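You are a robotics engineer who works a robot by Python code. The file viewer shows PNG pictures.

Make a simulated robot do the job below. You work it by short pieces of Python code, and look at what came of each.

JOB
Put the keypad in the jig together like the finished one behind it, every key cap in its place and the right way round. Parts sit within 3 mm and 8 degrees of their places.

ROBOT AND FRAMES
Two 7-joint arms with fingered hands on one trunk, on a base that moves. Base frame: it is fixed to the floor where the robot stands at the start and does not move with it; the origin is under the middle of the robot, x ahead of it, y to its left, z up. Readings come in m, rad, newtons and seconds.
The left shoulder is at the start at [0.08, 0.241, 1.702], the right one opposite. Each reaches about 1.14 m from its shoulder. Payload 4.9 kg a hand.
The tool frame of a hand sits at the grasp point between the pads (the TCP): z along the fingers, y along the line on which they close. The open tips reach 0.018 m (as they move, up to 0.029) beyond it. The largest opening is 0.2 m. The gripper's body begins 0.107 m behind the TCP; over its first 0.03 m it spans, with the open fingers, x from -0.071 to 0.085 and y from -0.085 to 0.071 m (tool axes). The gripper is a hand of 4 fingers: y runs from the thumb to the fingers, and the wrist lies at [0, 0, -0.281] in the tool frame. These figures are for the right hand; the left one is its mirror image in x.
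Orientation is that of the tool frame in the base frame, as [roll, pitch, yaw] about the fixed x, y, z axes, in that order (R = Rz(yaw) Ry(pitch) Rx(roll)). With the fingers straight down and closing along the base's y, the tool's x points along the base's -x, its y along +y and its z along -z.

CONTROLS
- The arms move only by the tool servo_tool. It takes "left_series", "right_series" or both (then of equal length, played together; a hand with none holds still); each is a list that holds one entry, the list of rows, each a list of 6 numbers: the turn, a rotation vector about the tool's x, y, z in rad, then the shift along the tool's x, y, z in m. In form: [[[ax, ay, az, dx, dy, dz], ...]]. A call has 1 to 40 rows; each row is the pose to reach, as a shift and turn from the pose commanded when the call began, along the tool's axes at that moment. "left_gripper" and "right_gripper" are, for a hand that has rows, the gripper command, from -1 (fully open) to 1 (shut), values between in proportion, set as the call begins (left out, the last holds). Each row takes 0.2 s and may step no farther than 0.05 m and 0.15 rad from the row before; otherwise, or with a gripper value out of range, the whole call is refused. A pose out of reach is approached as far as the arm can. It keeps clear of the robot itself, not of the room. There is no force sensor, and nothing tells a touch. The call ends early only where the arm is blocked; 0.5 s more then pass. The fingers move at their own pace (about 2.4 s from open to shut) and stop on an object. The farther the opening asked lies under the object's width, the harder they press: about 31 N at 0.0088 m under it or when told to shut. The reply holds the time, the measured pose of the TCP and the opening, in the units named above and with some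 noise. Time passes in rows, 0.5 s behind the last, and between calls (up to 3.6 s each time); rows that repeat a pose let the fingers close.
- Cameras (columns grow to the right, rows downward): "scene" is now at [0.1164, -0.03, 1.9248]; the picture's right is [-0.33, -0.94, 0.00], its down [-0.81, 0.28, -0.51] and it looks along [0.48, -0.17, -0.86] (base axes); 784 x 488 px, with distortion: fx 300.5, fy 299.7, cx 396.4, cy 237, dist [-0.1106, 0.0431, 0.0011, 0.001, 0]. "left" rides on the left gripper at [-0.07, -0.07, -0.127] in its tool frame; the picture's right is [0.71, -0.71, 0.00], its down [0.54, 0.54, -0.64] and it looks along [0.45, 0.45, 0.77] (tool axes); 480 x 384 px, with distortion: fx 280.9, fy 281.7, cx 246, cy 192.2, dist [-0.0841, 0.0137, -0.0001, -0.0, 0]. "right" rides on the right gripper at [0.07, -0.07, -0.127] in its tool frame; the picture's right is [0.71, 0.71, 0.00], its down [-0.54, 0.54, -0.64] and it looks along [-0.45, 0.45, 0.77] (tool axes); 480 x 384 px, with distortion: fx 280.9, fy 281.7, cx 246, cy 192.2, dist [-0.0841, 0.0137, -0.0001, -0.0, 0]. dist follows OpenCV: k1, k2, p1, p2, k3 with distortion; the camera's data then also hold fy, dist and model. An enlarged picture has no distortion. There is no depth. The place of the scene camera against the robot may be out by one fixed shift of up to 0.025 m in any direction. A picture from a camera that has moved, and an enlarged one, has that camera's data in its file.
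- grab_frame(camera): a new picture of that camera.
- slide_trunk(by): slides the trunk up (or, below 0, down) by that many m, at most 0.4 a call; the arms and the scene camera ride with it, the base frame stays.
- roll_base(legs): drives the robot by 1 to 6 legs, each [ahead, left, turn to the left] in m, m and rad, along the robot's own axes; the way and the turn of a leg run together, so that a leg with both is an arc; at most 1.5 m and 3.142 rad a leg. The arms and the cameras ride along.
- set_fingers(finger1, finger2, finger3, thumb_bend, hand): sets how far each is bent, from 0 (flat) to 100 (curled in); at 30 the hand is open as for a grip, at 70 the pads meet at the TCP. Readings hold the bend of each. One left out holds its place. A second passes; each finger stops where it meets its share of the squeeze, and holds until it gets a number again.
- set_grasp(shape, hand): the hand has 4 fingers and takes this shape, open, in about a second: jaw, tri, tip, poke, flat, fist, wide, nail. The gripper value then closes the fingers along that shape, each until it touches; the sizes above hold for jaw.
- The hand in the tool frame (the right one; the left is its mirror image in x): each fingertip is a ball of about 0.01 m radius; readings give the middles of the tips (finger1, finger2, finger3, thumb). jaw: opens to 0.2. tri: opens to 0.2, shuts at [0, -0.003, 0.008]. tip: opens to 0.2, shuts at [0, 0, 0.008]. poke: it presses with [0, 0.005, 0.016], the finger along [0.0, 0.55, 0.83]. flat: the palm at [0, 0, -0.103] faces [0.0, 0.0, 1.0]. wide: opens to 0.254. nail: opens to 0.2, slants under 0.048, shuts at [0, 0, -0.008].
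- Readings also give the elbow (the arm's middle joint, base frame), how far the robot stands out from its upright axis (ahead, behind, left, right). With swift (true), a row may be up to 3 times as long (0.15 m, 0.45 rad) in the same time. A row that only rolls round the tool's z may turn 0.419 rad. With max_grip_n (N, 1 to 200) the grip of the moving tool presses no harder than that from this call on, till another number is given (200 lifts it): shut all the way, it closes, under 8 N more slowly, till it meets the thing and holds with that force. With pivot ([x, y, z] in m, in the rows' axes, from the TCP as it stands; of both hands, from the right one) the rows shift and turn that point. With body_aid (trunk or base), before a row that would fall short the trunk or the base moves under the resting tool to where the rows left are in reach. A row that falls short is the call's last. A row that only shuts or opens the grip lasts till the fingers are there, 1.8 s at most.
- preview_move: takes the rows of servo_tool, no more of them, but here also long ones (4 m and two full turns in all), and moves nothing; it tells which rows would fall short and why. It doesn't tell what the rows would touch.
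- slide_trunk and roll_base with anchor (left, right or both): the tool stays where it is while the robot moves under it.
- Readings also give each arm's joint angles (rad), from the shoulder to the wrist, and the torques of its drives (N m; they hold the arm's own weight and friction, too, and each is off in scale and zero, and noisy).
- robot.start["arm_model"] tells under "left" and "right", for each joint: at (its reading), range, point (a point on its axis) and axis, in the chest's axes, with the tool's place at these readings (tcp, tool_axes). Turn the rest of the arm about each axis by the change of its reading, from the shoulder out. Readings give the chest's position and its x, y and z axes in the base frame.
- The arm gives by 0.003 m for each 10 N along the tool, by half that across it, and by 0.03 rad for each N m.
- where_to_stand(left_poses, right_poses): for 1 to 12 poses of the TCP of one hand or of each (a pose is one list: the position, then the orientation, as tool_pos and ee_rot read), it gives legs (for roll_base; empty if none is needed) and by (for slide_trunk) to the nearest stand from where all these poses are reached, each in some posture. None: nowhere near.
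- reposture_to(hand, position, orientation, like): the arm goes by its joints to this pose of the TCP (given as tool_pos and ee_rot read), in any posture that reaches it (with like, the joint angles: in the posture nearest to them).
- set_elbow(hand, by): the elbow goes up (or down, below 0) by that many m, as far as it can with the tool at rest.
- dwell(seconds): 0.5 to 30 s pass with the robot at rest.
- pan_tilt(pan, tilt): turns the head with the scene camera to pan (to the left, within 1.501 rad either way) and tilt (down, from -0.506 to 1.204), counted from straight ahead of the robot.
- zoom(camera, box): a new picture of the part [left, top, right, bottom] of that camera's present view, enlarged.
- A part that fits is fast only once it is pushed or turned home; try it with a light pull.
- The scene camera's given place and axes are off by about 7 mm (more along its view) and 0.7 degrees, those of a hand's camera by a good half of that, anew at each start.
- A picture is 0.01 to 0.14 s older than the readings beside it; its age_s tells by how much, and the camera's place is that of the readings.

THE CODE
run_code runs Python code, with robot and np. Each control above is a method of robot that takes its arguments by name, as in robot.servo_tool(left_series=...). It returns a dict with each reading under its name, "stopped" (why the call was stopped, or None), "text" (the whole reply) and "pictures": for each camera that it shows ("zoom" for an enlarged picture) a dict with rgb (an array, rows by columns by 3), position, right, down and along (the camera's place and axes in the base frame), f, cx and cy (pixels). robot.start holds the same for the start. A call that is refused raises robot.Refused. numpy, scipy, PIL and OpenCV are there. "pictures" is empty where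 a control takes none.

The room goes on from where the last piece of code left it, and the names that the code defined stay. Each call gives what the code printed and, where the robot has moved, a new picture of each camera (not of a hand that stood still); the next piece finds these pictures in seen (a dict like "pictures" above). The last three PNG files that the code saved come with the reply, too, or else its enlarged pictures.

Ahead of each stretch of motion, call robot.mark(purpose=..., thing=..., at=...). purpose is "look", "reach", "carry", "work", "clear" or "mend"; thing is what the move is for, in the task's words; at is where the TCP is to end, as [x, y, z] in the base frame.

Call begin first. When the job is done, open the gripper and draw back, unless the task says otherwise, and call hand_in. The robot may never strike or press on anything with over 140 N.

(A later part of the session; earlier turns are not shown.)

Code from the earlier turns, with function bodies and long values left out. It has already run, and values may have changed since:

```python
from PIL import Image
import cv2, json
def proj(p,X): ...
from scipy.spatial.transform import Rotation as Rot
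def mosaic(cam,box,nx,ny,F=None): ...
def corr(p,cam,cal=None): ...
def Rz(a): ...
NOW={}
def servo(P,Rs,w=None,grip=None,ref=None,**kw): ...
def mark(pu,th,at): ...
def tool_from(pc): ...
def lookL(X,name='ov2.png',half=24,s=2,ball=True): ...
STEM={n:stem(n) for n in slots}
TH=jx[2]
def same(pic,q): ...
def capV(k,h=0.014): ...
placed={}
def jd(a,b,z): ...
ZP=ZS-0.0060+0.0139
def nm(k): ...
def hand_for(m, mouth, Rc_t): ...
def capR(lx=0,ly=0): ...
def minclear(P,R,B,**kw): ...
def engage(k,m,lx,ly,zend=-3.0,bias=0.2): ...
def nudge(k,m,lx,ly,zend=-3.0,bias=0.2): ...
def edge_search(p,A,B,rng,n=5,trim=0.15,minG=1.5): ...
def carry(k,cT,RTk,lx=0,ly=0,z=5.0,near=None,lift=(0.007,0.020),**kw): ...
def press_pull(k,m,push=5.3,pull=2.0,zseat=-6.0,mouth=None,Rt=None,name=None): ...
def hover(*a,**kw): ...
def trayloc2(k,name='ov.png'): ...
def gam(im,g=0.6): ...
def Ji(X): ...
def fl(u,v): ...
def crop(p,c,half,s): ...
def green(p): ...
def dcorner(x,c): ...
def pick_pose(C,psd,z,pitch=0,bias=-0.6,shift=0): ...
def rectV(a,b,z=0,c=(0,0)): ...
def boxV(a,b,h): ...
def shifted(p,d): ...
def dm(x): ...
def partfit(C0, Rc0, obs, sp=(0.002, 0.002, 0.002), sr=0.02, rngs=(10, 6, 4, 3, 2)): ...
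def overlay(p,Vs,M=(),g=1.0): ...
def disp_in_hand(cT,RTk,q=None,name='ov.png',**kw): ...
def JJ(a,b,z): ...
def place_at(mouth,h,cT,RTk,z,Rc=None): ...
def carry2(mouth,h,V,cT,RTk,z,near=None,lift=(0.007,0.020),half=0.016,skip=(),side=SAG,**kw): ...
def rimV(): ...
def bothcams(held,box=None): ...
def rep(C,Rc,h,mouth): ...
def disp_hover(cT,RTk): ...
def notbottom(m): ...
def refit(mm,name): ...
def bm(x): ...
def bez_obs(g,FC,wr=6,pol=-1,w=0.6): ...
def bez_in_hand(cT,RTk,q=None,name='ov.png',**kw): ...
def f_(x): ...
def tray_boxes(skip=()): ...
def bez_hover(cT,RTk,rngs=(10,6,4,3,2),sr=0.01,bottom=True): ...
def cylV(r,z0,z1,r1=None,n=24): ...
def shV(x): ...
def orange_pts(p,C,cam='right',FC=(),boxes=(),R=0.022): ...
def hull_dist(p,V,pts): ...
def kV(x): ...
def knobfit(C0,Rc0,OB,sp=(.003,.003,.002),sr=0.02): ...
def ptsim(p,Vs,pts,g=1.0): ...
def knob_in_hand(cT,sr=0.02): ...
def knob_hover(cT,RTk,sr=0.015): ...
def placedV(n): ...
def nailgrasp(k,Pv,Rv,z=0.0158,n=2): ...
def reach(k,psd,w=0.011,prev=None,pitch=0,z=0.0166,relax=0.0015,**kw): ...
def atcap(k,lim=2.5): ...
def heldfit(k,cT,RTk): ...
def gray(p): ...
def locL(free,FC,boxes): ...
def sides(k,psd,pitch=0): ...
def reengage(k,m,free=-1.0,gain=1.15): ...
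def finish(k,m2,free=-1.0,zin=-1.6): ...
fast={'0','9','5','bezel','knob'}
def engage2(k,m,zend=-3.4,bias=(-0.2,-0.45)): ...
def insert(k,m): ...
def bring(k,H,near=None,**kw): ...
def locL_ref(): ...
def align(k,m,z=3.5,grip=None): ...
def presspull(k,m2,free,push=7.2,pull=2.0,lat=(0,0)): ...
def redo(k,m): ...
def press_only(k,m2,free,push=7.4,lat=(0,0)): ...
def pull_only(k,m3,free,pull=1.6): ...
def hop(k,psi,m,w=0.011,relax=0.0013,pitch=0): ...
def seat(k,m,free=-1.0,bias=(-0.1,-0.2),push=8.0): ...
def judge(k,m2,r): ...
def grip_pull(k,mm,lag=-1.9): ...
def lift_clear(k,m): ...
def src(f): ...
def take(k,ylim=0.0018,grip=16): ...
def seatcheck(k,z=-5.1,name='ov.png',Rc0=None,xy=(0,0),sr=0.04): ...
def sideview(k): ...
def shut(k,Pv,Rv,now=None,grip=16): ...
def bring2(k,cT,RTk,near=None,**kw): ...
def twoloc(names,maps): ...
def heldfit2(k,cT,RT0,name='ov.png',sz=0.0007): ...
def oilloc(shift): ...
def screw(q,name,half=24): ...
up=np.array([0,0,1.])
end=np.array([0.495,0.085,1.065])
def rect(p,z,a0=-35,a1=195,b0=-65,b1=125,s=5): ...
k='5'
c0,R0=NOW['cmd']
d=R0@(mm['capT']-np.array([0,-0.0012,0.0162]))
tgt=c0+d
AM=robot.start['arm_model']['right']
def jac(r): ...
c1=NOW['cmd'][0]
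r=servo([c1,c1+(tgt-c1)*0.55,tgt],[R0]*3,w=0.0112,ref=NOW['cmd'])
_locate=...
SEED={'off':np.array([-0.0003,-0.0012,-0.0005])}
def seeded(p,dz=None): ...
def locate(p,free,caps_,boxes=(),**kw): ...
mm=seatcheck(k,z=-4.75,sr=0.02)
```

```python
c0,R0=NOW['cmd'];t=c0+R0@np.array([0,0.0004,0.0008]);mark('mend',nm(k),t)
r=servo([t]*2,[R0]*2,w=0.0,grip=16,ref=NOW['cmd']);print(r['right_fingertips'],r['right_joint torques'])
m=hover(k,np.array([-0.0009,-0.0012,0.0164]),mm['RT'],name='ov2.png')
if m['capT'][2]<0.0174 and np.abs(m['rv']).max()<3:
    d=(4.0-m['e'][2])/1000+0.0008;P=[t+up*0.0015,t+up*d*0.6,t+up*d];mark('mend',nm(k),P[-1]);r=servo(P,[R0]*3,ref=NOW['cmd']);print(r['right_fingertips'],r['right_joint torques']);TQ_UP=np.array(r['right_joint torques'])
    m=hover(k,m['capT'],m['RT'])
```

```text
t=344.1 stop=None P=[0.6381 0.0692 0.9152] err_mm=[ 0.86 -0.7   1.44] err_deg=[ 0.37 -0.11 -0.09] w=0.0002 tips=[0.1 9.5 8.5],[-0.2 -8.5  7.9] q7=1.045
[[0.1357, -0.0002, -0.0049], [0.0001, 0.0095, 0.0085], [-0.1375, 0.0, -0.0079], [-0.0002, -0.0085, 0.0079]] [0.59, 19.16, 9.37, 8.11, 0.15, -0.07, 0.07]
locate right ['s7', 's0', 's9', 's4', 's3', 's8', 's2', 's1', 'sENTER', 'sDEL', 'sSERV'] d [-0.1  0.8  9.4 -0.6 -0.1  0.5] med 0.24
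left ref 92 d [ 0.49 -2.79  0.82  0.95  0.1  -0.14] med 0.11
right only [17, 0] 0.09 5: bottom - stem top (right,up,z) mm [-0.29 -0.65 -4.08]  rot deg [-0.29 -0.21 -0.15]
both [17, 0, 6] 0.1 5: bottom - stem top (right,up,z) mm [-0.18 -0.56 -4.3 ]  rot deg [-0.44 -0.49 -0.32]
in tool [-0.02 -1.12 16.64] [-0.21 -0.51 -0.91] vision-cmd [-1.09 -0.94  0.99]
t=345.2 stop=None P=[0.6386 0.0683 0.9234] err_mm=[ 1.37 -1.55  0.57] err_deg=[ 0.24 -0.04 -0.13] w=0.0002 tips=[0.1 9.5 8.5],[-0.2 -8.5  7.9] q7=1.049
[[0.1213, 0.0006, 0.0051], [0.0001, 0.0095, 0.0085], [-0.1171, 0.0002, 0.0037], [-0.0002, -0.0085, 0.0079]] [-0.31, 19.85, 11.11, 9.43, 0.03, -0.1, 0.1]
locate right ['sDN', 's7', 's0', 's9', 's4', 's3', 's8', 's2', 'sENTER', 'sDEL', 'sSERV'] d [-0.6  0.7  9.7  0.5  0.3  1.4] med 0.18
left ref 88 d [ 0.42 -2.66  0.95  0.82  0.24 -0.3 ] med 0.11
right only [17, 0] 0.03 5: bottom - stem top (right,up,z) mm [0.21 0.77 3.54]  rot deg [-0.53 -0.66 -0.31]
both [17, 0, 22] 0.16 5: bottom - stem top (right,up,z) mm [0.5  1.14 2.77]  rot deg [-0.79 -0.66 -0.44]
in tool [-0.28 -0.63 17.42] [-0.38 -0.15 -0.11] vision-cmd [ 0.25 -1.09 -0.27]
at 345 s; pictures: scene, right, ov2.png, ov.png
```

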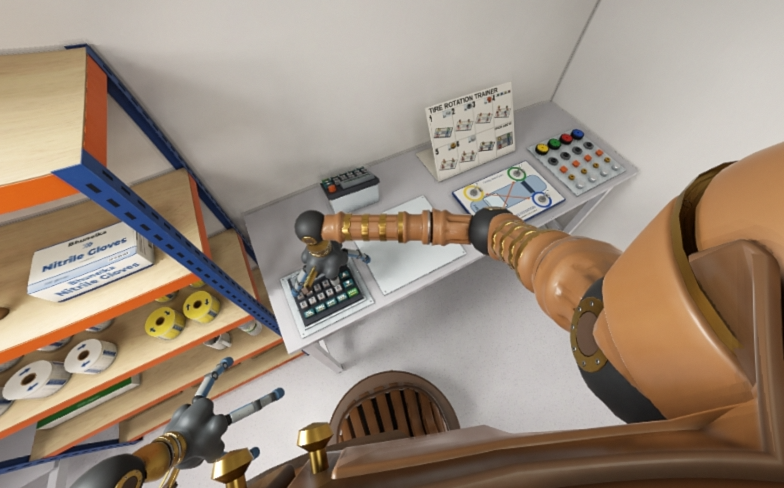

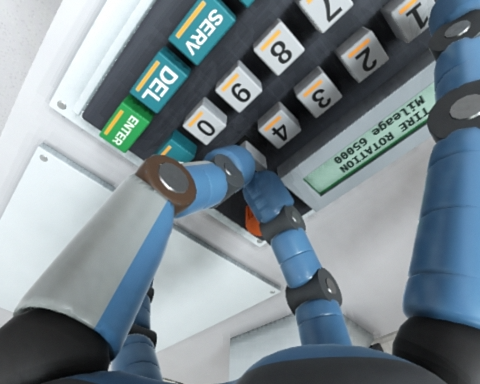

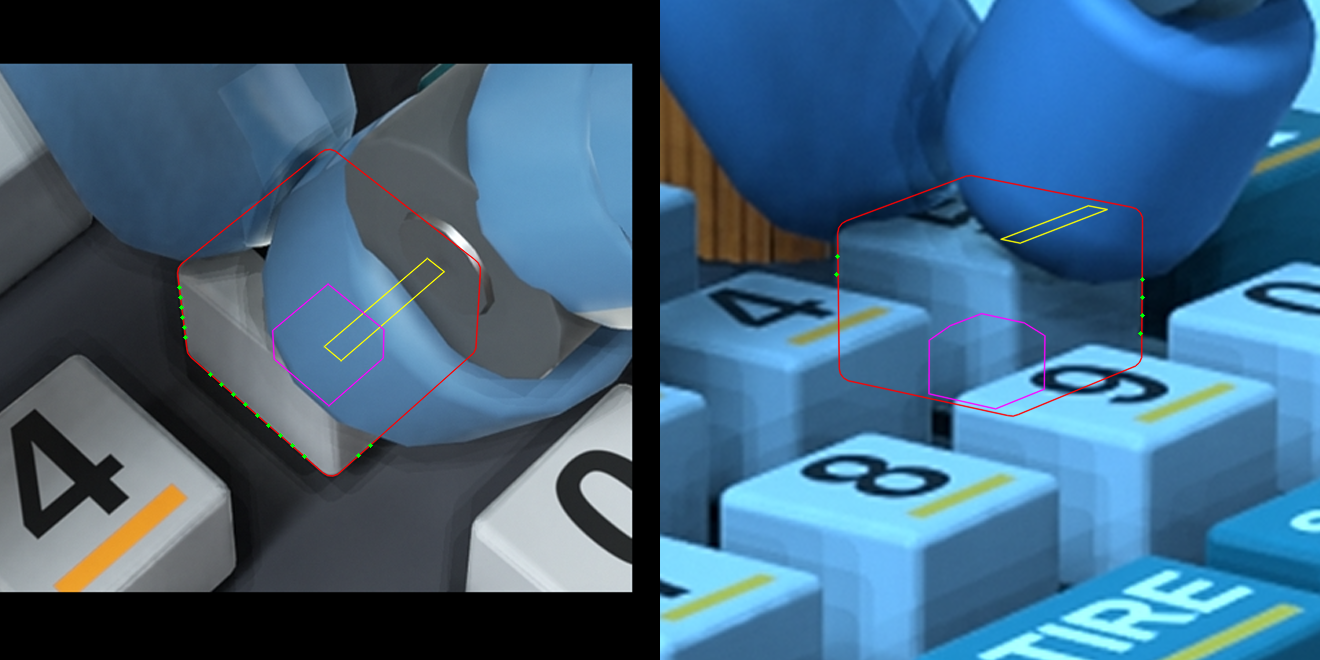

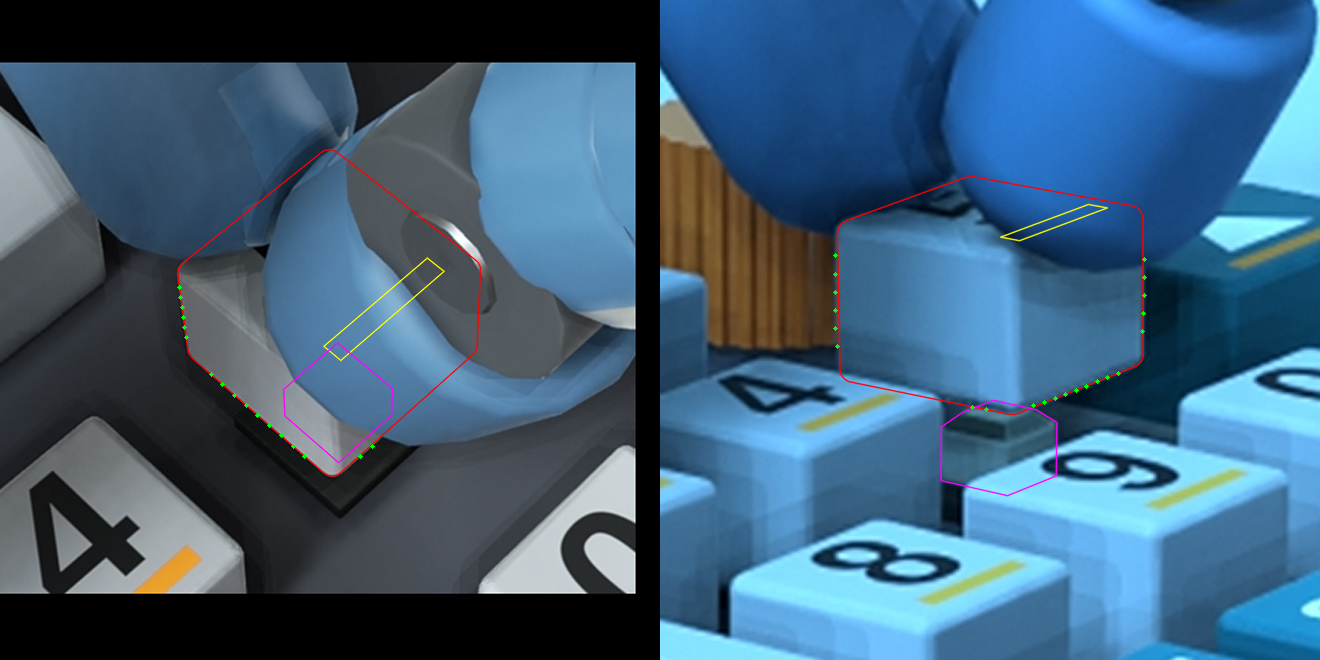

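```python
PR=[hand_for(m,STEM[k]+jd(0.05,-0.05,z),capR()) for z in(5.5,4.0,1.0,-1.5,-3.8)];mark('mend',nm(k),PR[-1][0])
r=servo([a for a,b in PR],[b for a,b in PR],ref=NOW['cmd']);print(r['right_joint torques']);m2=hover(k,m['capT']*[1,1,0]+[0,0,0.017],m['RT'],name='ov2.png')
```

```text
t=346.5 stop=None P=[0.637  0.0681 0.9186] err_mm=[ 1.38 -1.56  2.41] err_deg=[ 0.26 -0.18 -0.07] w=0.0002 tips=[0.1 9.5 8.5],[-0.2 -8.5  7.9] q7=1.04
[-1.07, 17.37, 9.01, 7.91, 0.33, 0.5, 0.1]
locate right ['s7', 's0', 's9', 's4', 's3', 's8', 's2', 'sENTER', 'sDEL', 'sSERV'] d [-0.1  0.6  8.6 -0.1 -0.6 -0.3] med 0.21
left ref 81 d [ 0.11 -2.53  1.17  0.66  0.18 -0.27] med 0.09
right only [17, 0] 0.03 5: bottom - stem top (right,up,z) mm [-0.51 -0.7  -0.94]  rot deg [-0.1  -0.13  0.09]
both [17, 0, 12] 0.28 5: bottom - stem top (right,up,z) mm [-0.68 -0.88 -0.49]  rot deg [-0.25 -0.03  0.06]
in tool [ 0.   -0.96 16.55] [-0.19 -0.02  0.02] vision-cmd [-0.23 -0.7   2.27]
at 347 s; pictures: scene, right, ov2.png
```

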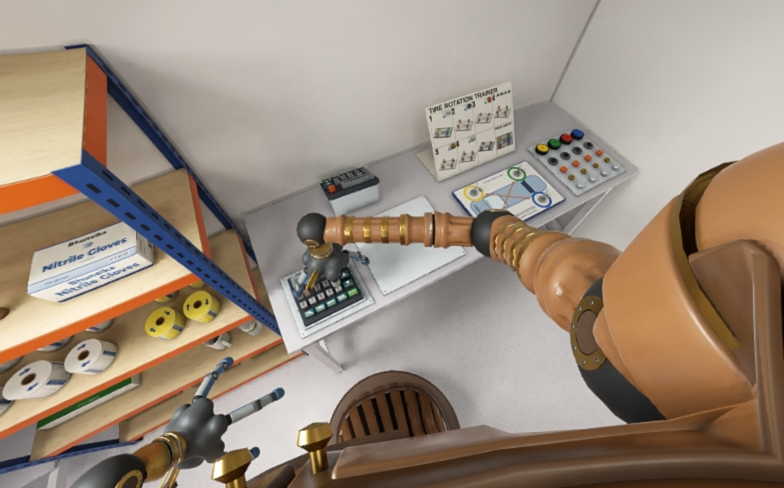

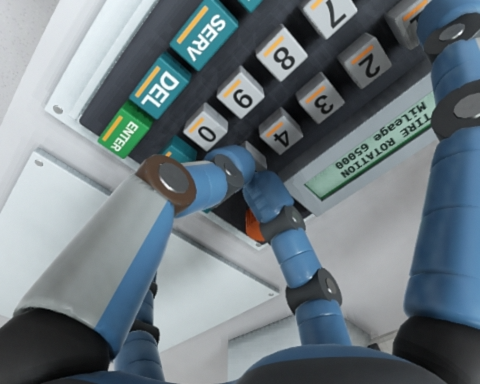

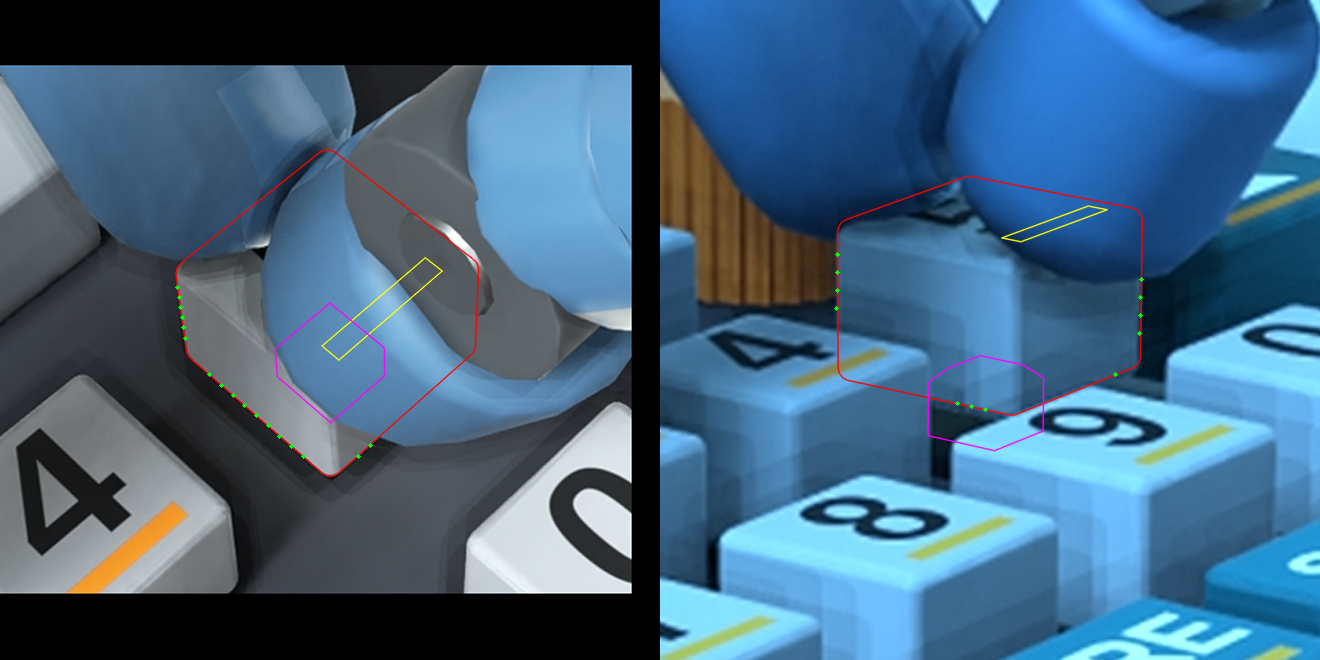

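```python
c0,R0=NOW['cmd'];l=-m2['e'][:2]*0.95
P=[c0+jd(*l,z) for z in(2.0,1.0,-1.3)];mark('mend',nm(k),P[-1]);r=servo(P,[R0]*3,ref=NOW['cmd']);print(r['right_joint torques']);m2=hover(k,m2['capT'],m2['RT'],name='ov2.png')
```

```text
t=347.4 stop=None P=[0.6382 0.0689 0.9145] err_mm=[ 1.7  -0.28 -0.38] err_deg=[ 0.24 -0.1  -0.04] w=0.0002 tips=[0.1 9.5 8.5],[-0.2 -8.5  7.9] q7=1.037
[0.6, 18.99, 9.73, 9.49, 0.35, -0.16, 0.1]
locate right ['s7', 's0', 's9', 's4', 's3', 's8', 's2', 'sENTER', 'sDEL', 'sSERV'] d [-0.4  0.1  7.1 -0.5  0.1 -0.5] med 0.2
left ref 83 d [ 0.66 -2.94  0.66  1.2   0.22 -0.12] med 0.13
right only [17, 0] 0.03 5: bottom - stem top (right,up,z) mm [ 0.18 -0.58 -3.96]  rot deg [-0.31 -0.09  0.09]
both [17, 0, 6] 0.06 5: bottom - stem top (right,up,z) mm [ 0.44 -0.24 -4.63]  rot deg [-0.27 -0.22  0.22]
in tool [-0.19 -0.71 17.24] [ 0.02 -0.13  0.11] vision-cmd [-0.63 -1.    0.11]
at 347 s; pictures: scene, right, ov2.png
```

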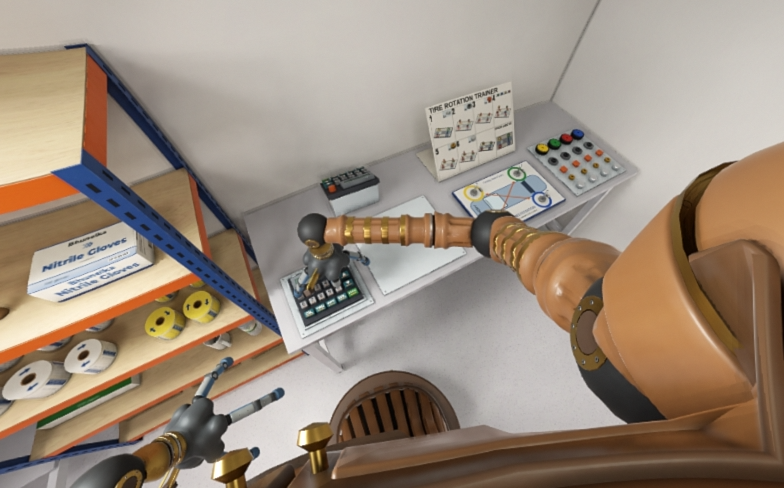

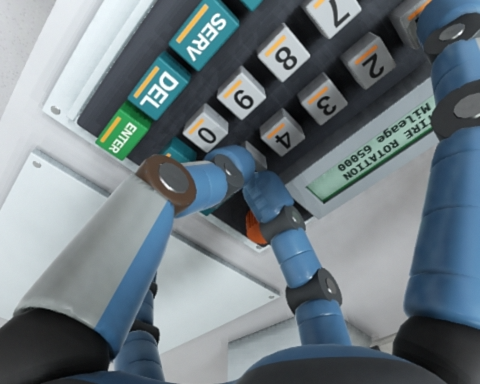

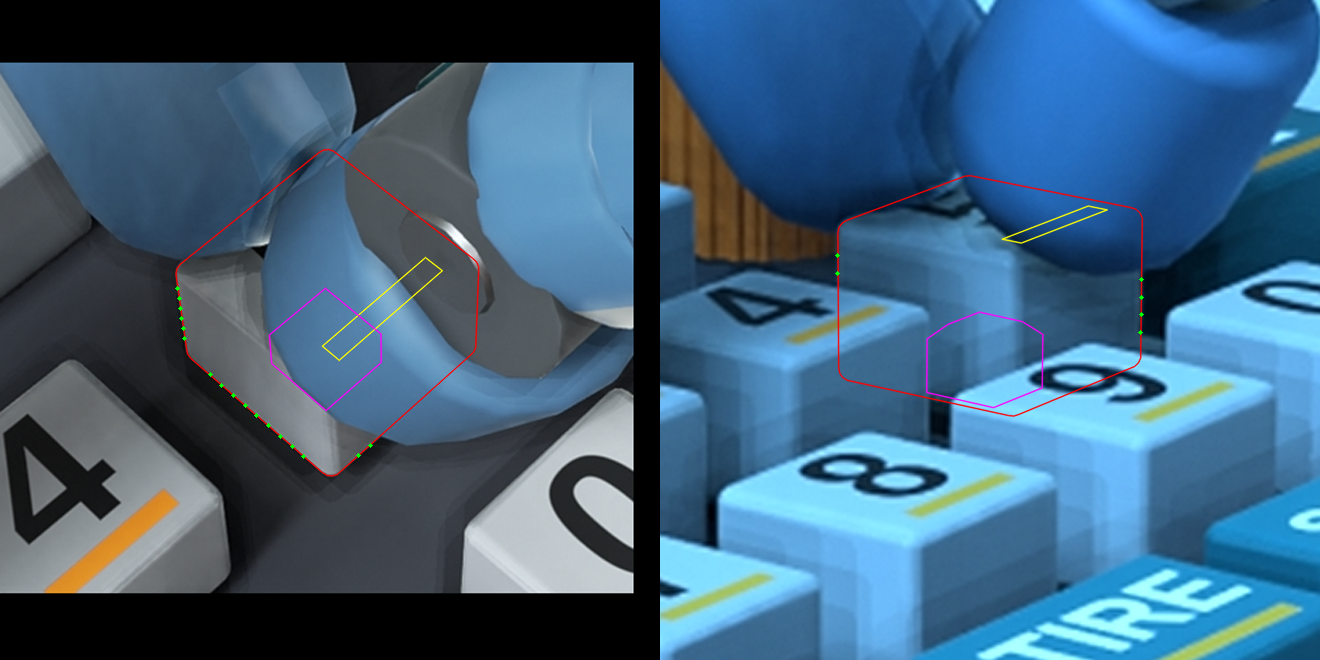

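```python
c0,R0=NOW['cmd'];P=[c0+jd(-0.2,0.25,z) for z in(-1.8,-6.0,-10.0,-10.0)];mark('mend',nm(k),P[-1]);r=servo(P,[R0]*4,ref=NOW['cmd'])
TQ0=np.array([0.0,19.8,10.7,9.35,0.1,0,0.05])
def force(r):
    J=jac(r);dt=np.array(r['right_joint torques'])-TQ0;F=np.linalg.lstsq(J[:6],dt[:6],rcond=None)[0];print('torques',r['right_joint torques'],'F',F.round(1));return F
force(r);m3=hover(k,np.array([0,-0.001,0.0163]),m2['RT'],name='ov3.png')
def height5():
    gl=same(lookL(np.r_[STEM['5'][:2],ZP-0.004],name=None,half=14),locL_ref());im=cv2.resize(gl['rgb'],None,fx=2,fy=2,interpolation=cv2.INTER_CUBIC)
    for n in('4','5'):
        uv=proj(gl,capV(n)@Rz(TH).T+np.r_[STEM[n][:2],ZP])*2+0.5
        for a,b in((4,5),(5,6),(6,7),(7,4)): cv2.line(im,tuple((uv[a]*16).astype(int)),tuple((uv[b]*16).astype(int)),(255,0,0),1,cv2.LINE_AA,4)
    Image.fromarray(im[::-1,::-1]).save('ov.png')
height5()
```

```text
t=348.2 stop=None P=[0.6369 0.0682 0.9134] err_mm=[ 0.13 -1.25  8.52] err_deg=[ 0.16 -0.26 -0.14] w=0.0002 tips=[0.1 9.5 8.5],[-0.2 -8.5  7.9] q7=1.04
torques [-0.69, 14.35, 4.51, 3.12, 0.43, 0.24, 0.12] F [  0.8   1.3 -21. ]
locate right ['s7', 's0', 's9', 's4', 's3', 's8', 's2', 'sENTER', 'sDEL', 'sSERV'] d [-0.7  1.2  8.9 -0.1 -0.3 -0.1] med 0.23
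left ref 76 d [-0.27 -2.34  1.57 -0.01 -0.33 -1.02] med 0.1
right only [17, 0] 0.05 5: bottom - stem top (right,up,z) mm [-0.15 -0.39 -5.34]  rot deg [-0.16 -0.21  0.01]
both [17, 0, 4] 0.1 5: bottom - stem top (right,up,z) mm [ 0.19  0.04 -6.21]  rot deg [-0.16 -0.5   0.1 ]
in tool [-0.27 -0.68 17.18] [ 0.02 -0.35 -0.08] vision-cmd [-0.71 -0.83  8.48]
left ref 76 d [-0.25 -2.36  1.55  0.   -0.32 -1.01] med 0.09
at 348 s; pictures: scene, ov3.png, ov.png
```

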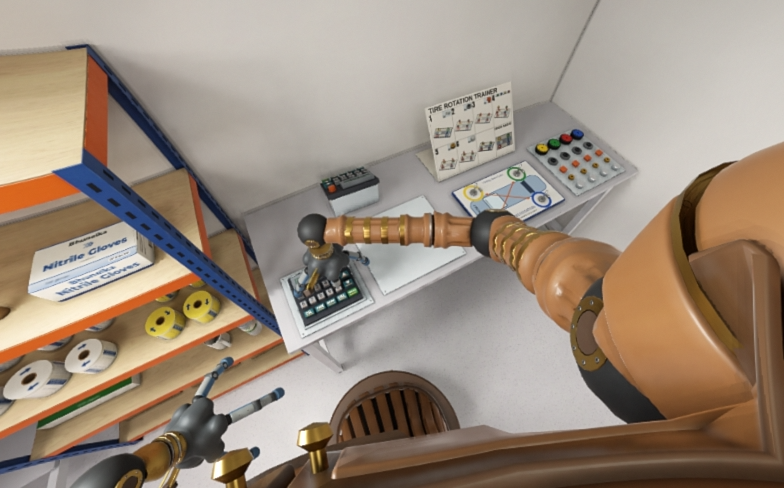

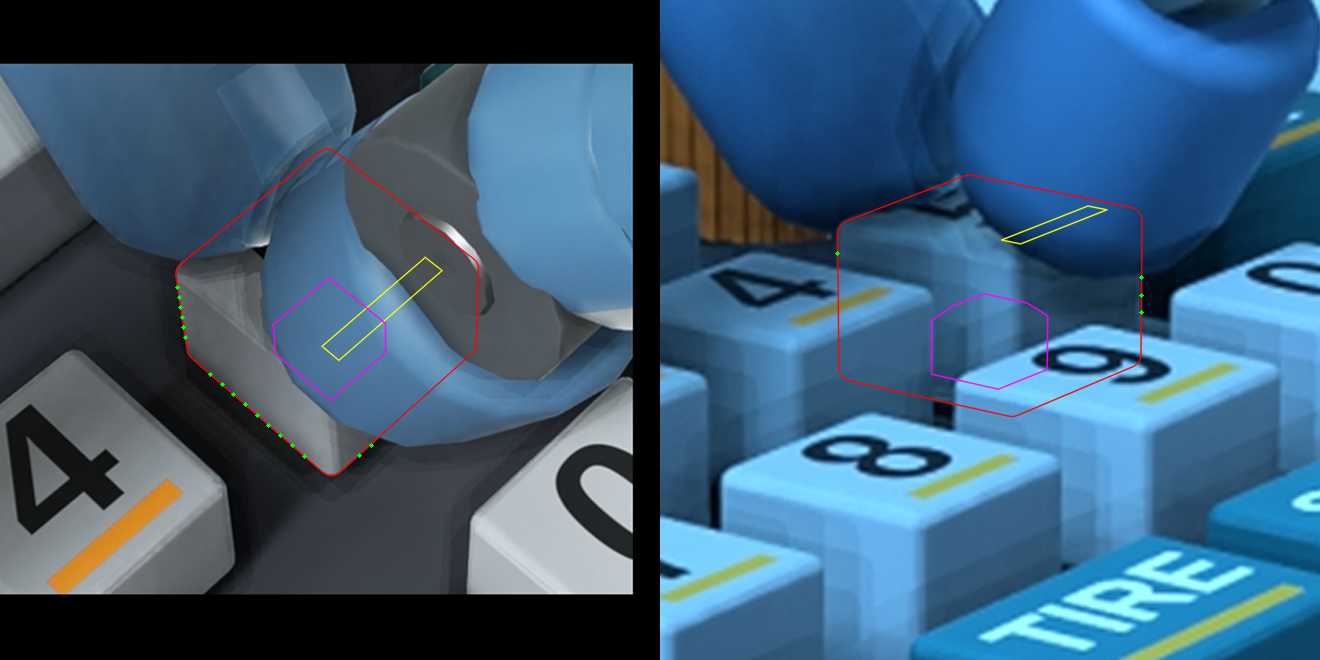

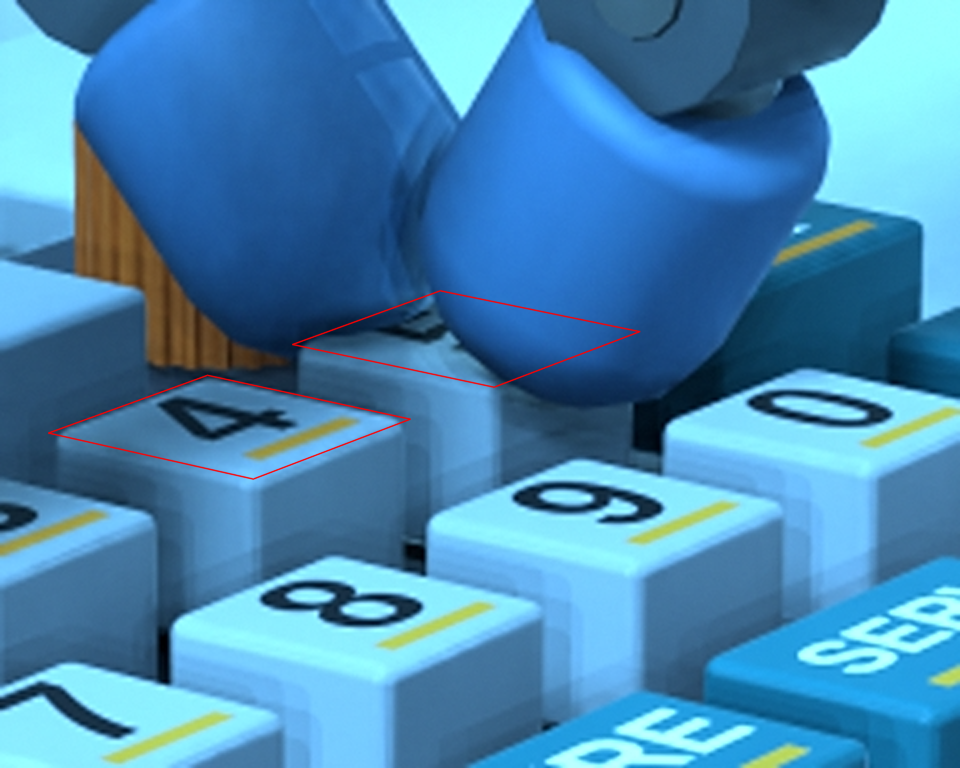

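```python
c0,R0=NOW['cmd'];d=(m3['Pv']-c0)[2]*1000;P=[c0+up*z/1000 for z in(d*0.55,d+0.2,d+1.8,d+1.8)]
mark('mend',nm(k),P[-1]);r=servo(P,[R0]*4,ref=NOW['cmd']);F=force(r);m=hover(k,np.array([-0.0002,-0.0008,0.0170]),m3['RT'],name='ov3.png');height5()
```

```text
t=349.1 stop=None P=[0.6363 0.0691 0.9133] err_mm=[-0.42 -0.32 -1.84] err_deg=[ 0.1  -0.23 -0.04] w=0.0002 tips=[0.1 9.5 8.5],[-0.2 -8.5  7.9] q7=1.042
torques [-0.75, 19.44, 10.65, 9.71, 0.28, 0.09, 0.07] F [-0.3  1.   0.1]
locate right ['s7', 's0', 's9', 's4', 's3', 's8', 's2', 'sENTER', 'sDEL', 'sSERV'] d [-0.8  0.2  7.8 -0.   0.  -0.1] med 0.21
left ref 82 d [ 0.79 -2.65  0.53  1.24  0.2  -0.17] med 0.12
right only [17, 0] 0.08 5: bottom - stem top (right,up,z) mm [ 0.09 -0.12 -5.84]  rot deg [-0.1  -0.53  0.04]
both [17, 0, 4] 0.09 5: bottom - stem top (right,up,z) mm [ 0.15 -0.03 -6.  ]  rot deg [-0.01 -0.57  0.08]
in tool [-0.18 -0.8  17.15] [ 0.21 -0.01 -0.03] vision-cmd [-0.67 -0.83 -1.62]
left ref 82 d [ 0.78 -2.66  0.53  1.24  0.19 -0.17] med 0.12
at 349 s; pictures: scene, ov3.png, ov.png
```

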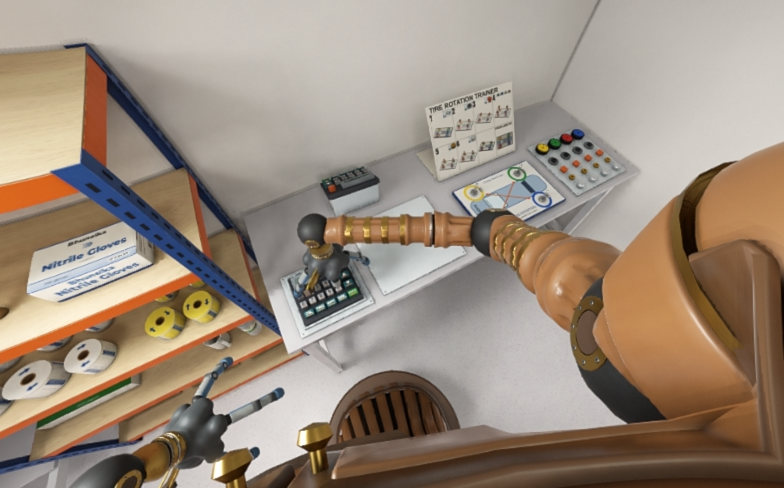

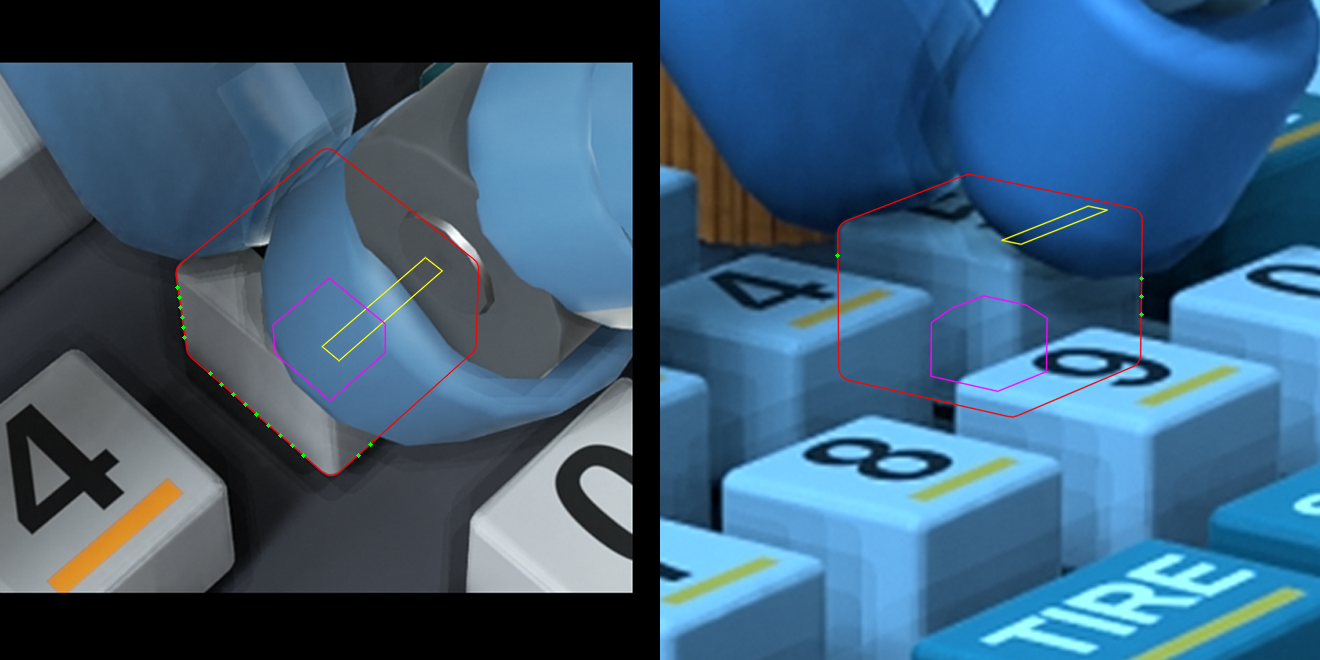

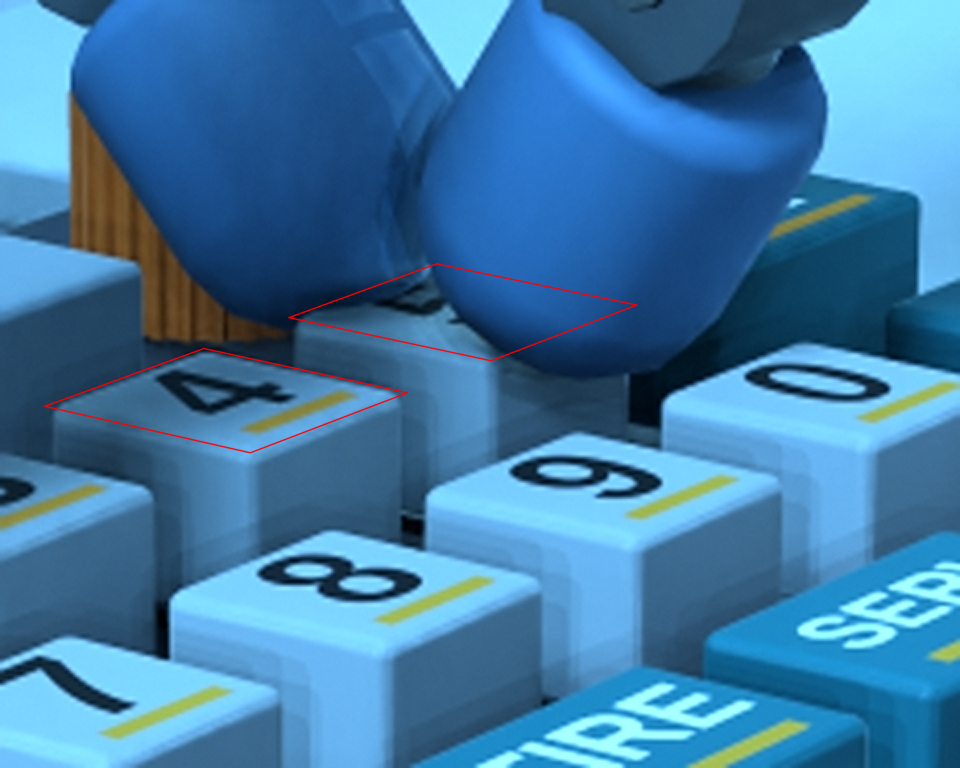

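```python
for i in range(3):
    c0,R0=NOW['cmd'];t=c0+up*(0.0007 if i==0 else 0.0005);mark('mend',nm(k),t);r=servo([t],[R0],ref=NOW['cmd']);F=force(r)
    m=hover(k,m['capT'],m['RT'],name='ov3.png');print('TCP over seated top',(m['Pv'][2]-ZP)*1000)
    if F[2]>2.8 or m['Pv'][2]-ZP>0.0179: break
height5()
```

```text
t=349.4 stop=None P=[0.6363 0.0691 0.9134] err_mm=[-0.48 -0.33 -2.51] err_deg=[ 0.09 -0.25 -0.03] w=0.0002 tips=[0.1 9.5 8.5],[-0.2 -8.5  7.9] q7=1.042
torques [-0.19, 19.99, 11.86, 11.09, 0.45, 0.06, 0.1] F [-1.2  0.3  4.6]
locate right ['s7', 's0', 's9', 's4', 's3', 's8', 's2', 'sENTER', 'sDEL', 'sSERV'] d [-0.9  0.2  8.  -0.1 -0.  -0.1] med 0.2
left ref 82 d [ 0.51 -2.5   1.03  0.81  0.45 -0.28] med 0.1
right only [17, 0] 0.06 5: bottom - stem top (right,up,z) mm [ 0.14 -0.04 -5.99]  rot deg [ 0.06 -0.61  0.09]
both [17, 0, 4] 0.09 5: bottom - stem top (right,up,z) mm [ 0.16 -0.03 -6.02]  rot deg [ 0.03 -0.69  0.06]
in tool [-0.16 -0.8  17.16] [ 0.03 -0.12 -0.01] vision-cmd [-0.69 -0.84 -2.34]
TCP over seated top 17.248762809789596
left ref 82 d [ 0.44 -2.51  1.02  0.82  0.41 -0.27] med 0.11
at 349 s; pictures: scene, ov3.png, ov.png
```

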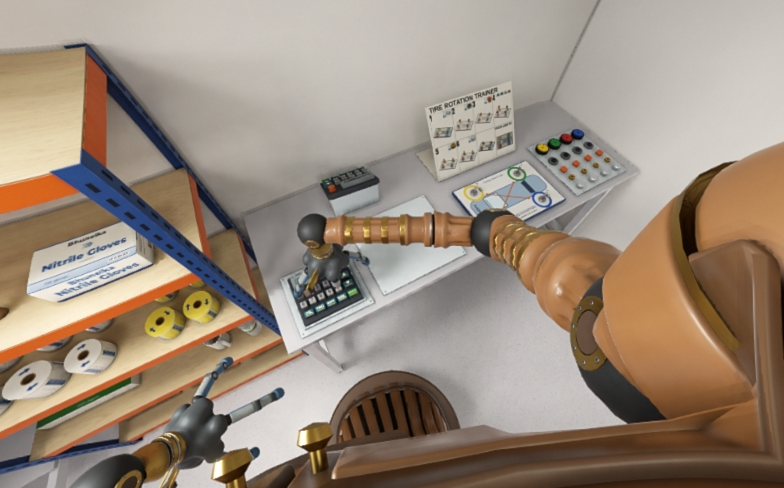

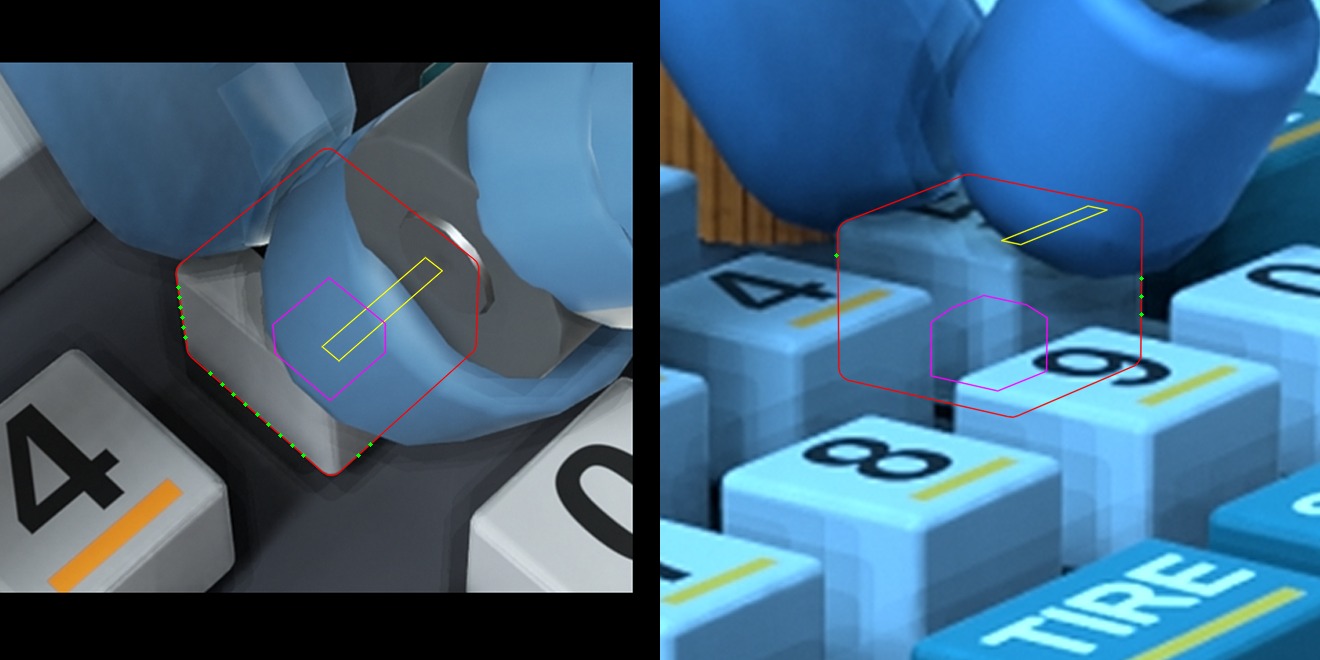

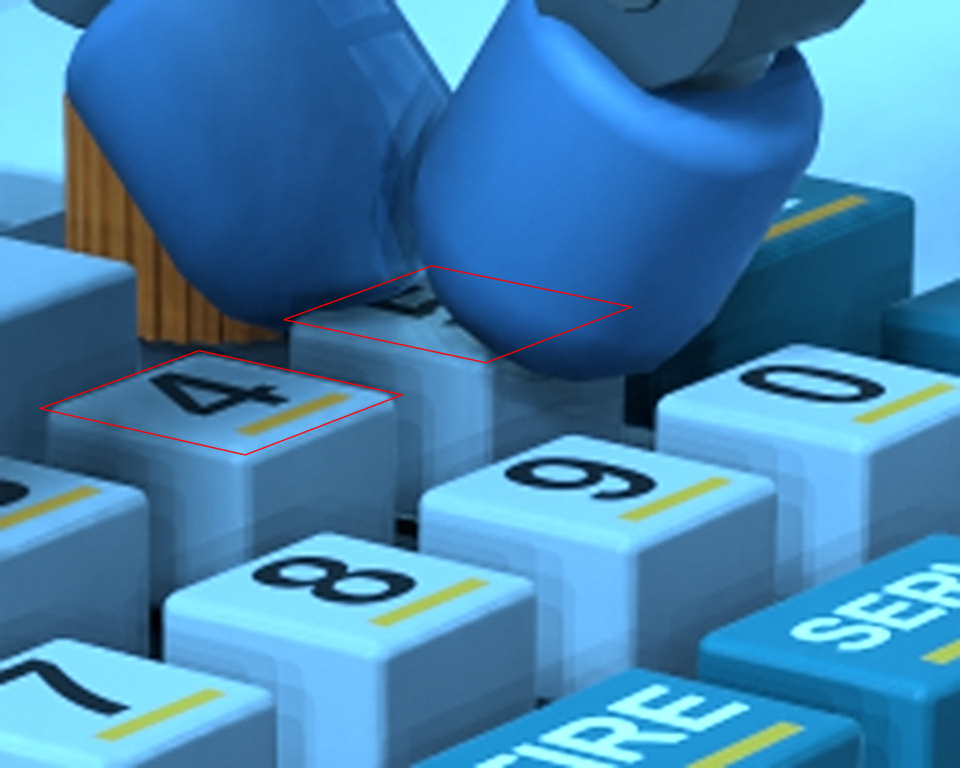

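```python
placed[k]=np.r_[STEM[k][:2],ZP];fast.add(k)
c0,R0=NOW['cmd'];mark('clear',nm(k),end)
r=servo([c0-up*0.0021,c0-up*0.0021,c0+up*0.004,c0+up*0.016,c0+up*0.038],[R0]*5,w=0.011,ref=NOW['cmd'])
s=NOW['cmd'][0];pts=np.array([s,s+up*0.06,end-up*0.01+[0.04,0,0],end]);T=np.array([0.12,0.26,0.41,0.57,0.72,0.86,0.96,1.0])
P=[((1-t)**3*pts[0]+3*(1-t)**2*t*pts[1]+3*(1-t)*t*t*pts[2]+t**3*pts[3]) for t in T]
r=servo(P,[R0]*len(P),ref=NOW['cmd'],right_gripper=-1.0);print(r['left_gripper_width'],r['right_gripper_width'])
qL=locL_ref();mL=mosaic('left',[185,185,310,250],3,2);qLm=same(mL,qL)
tL=rect(qLm,ZP,a0=-25,a1=185,b0=-55,b1=55,s=6)
for b in(34-6.5,-6.5,-40.5): cv2.line(tL,(0,int((55-b)*6)),(tL.shape[1],int((55-b)*6)),(255,0,0),1)
Image.fromarray(tL).save('ov3.png')
mR=mosaic('right',[205,25,435,240],3,3);qR=locate(corr(mR,'right'),[],[],[placedV(n) for n in placed])
Image.fromarray(rect(qR,ZP)).save('top.png')
mL=mosaic('left',[165,160,335,260],3,2);Image.fromarray(mL['rgb'][::-1,::-1]).save('side.png')
```

```text
t=350.9 stop=None P=[0.6372 0.0664 0.9551] err_mm=[ 0.41 -3.02  1.25] err_deg=[ 0.19 -0.08  0.04] w=0.0125 tips=[-1.1 16.5  8.4],[ -0.3 -15.5   8. ] q7=1.066
t=352.9 stop=None P=[0.4951 0.0857 1.0648] err_mm=[ 0.09  0.73 -0.2 ] err_deg=[ 0.11 -0.15  0.03] w=0.1903 tips=[ -0.3 109.3   7.7],[  -0.2 -107.9    8.2] q7=1.475
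0.2 0.1903
left ref 95 d [ 0.57 -2.08  0.76  0.52  0.18 -0.23] med 0.1
locate right ['sDN', 's7', 's0', 's9', 'sUP', 's4', 's3', 's8', 's6', 's2', 's1', 'sENTER', 'sDEL', 'sSERV', 'sTIRE', 'sOIL', 's5'] d [-4.4  0.8  8.2 -0.  -2.1  0.3] med 0.17
at 353 s; pictures: scene, right, ov3.png, top.png, side.png
```

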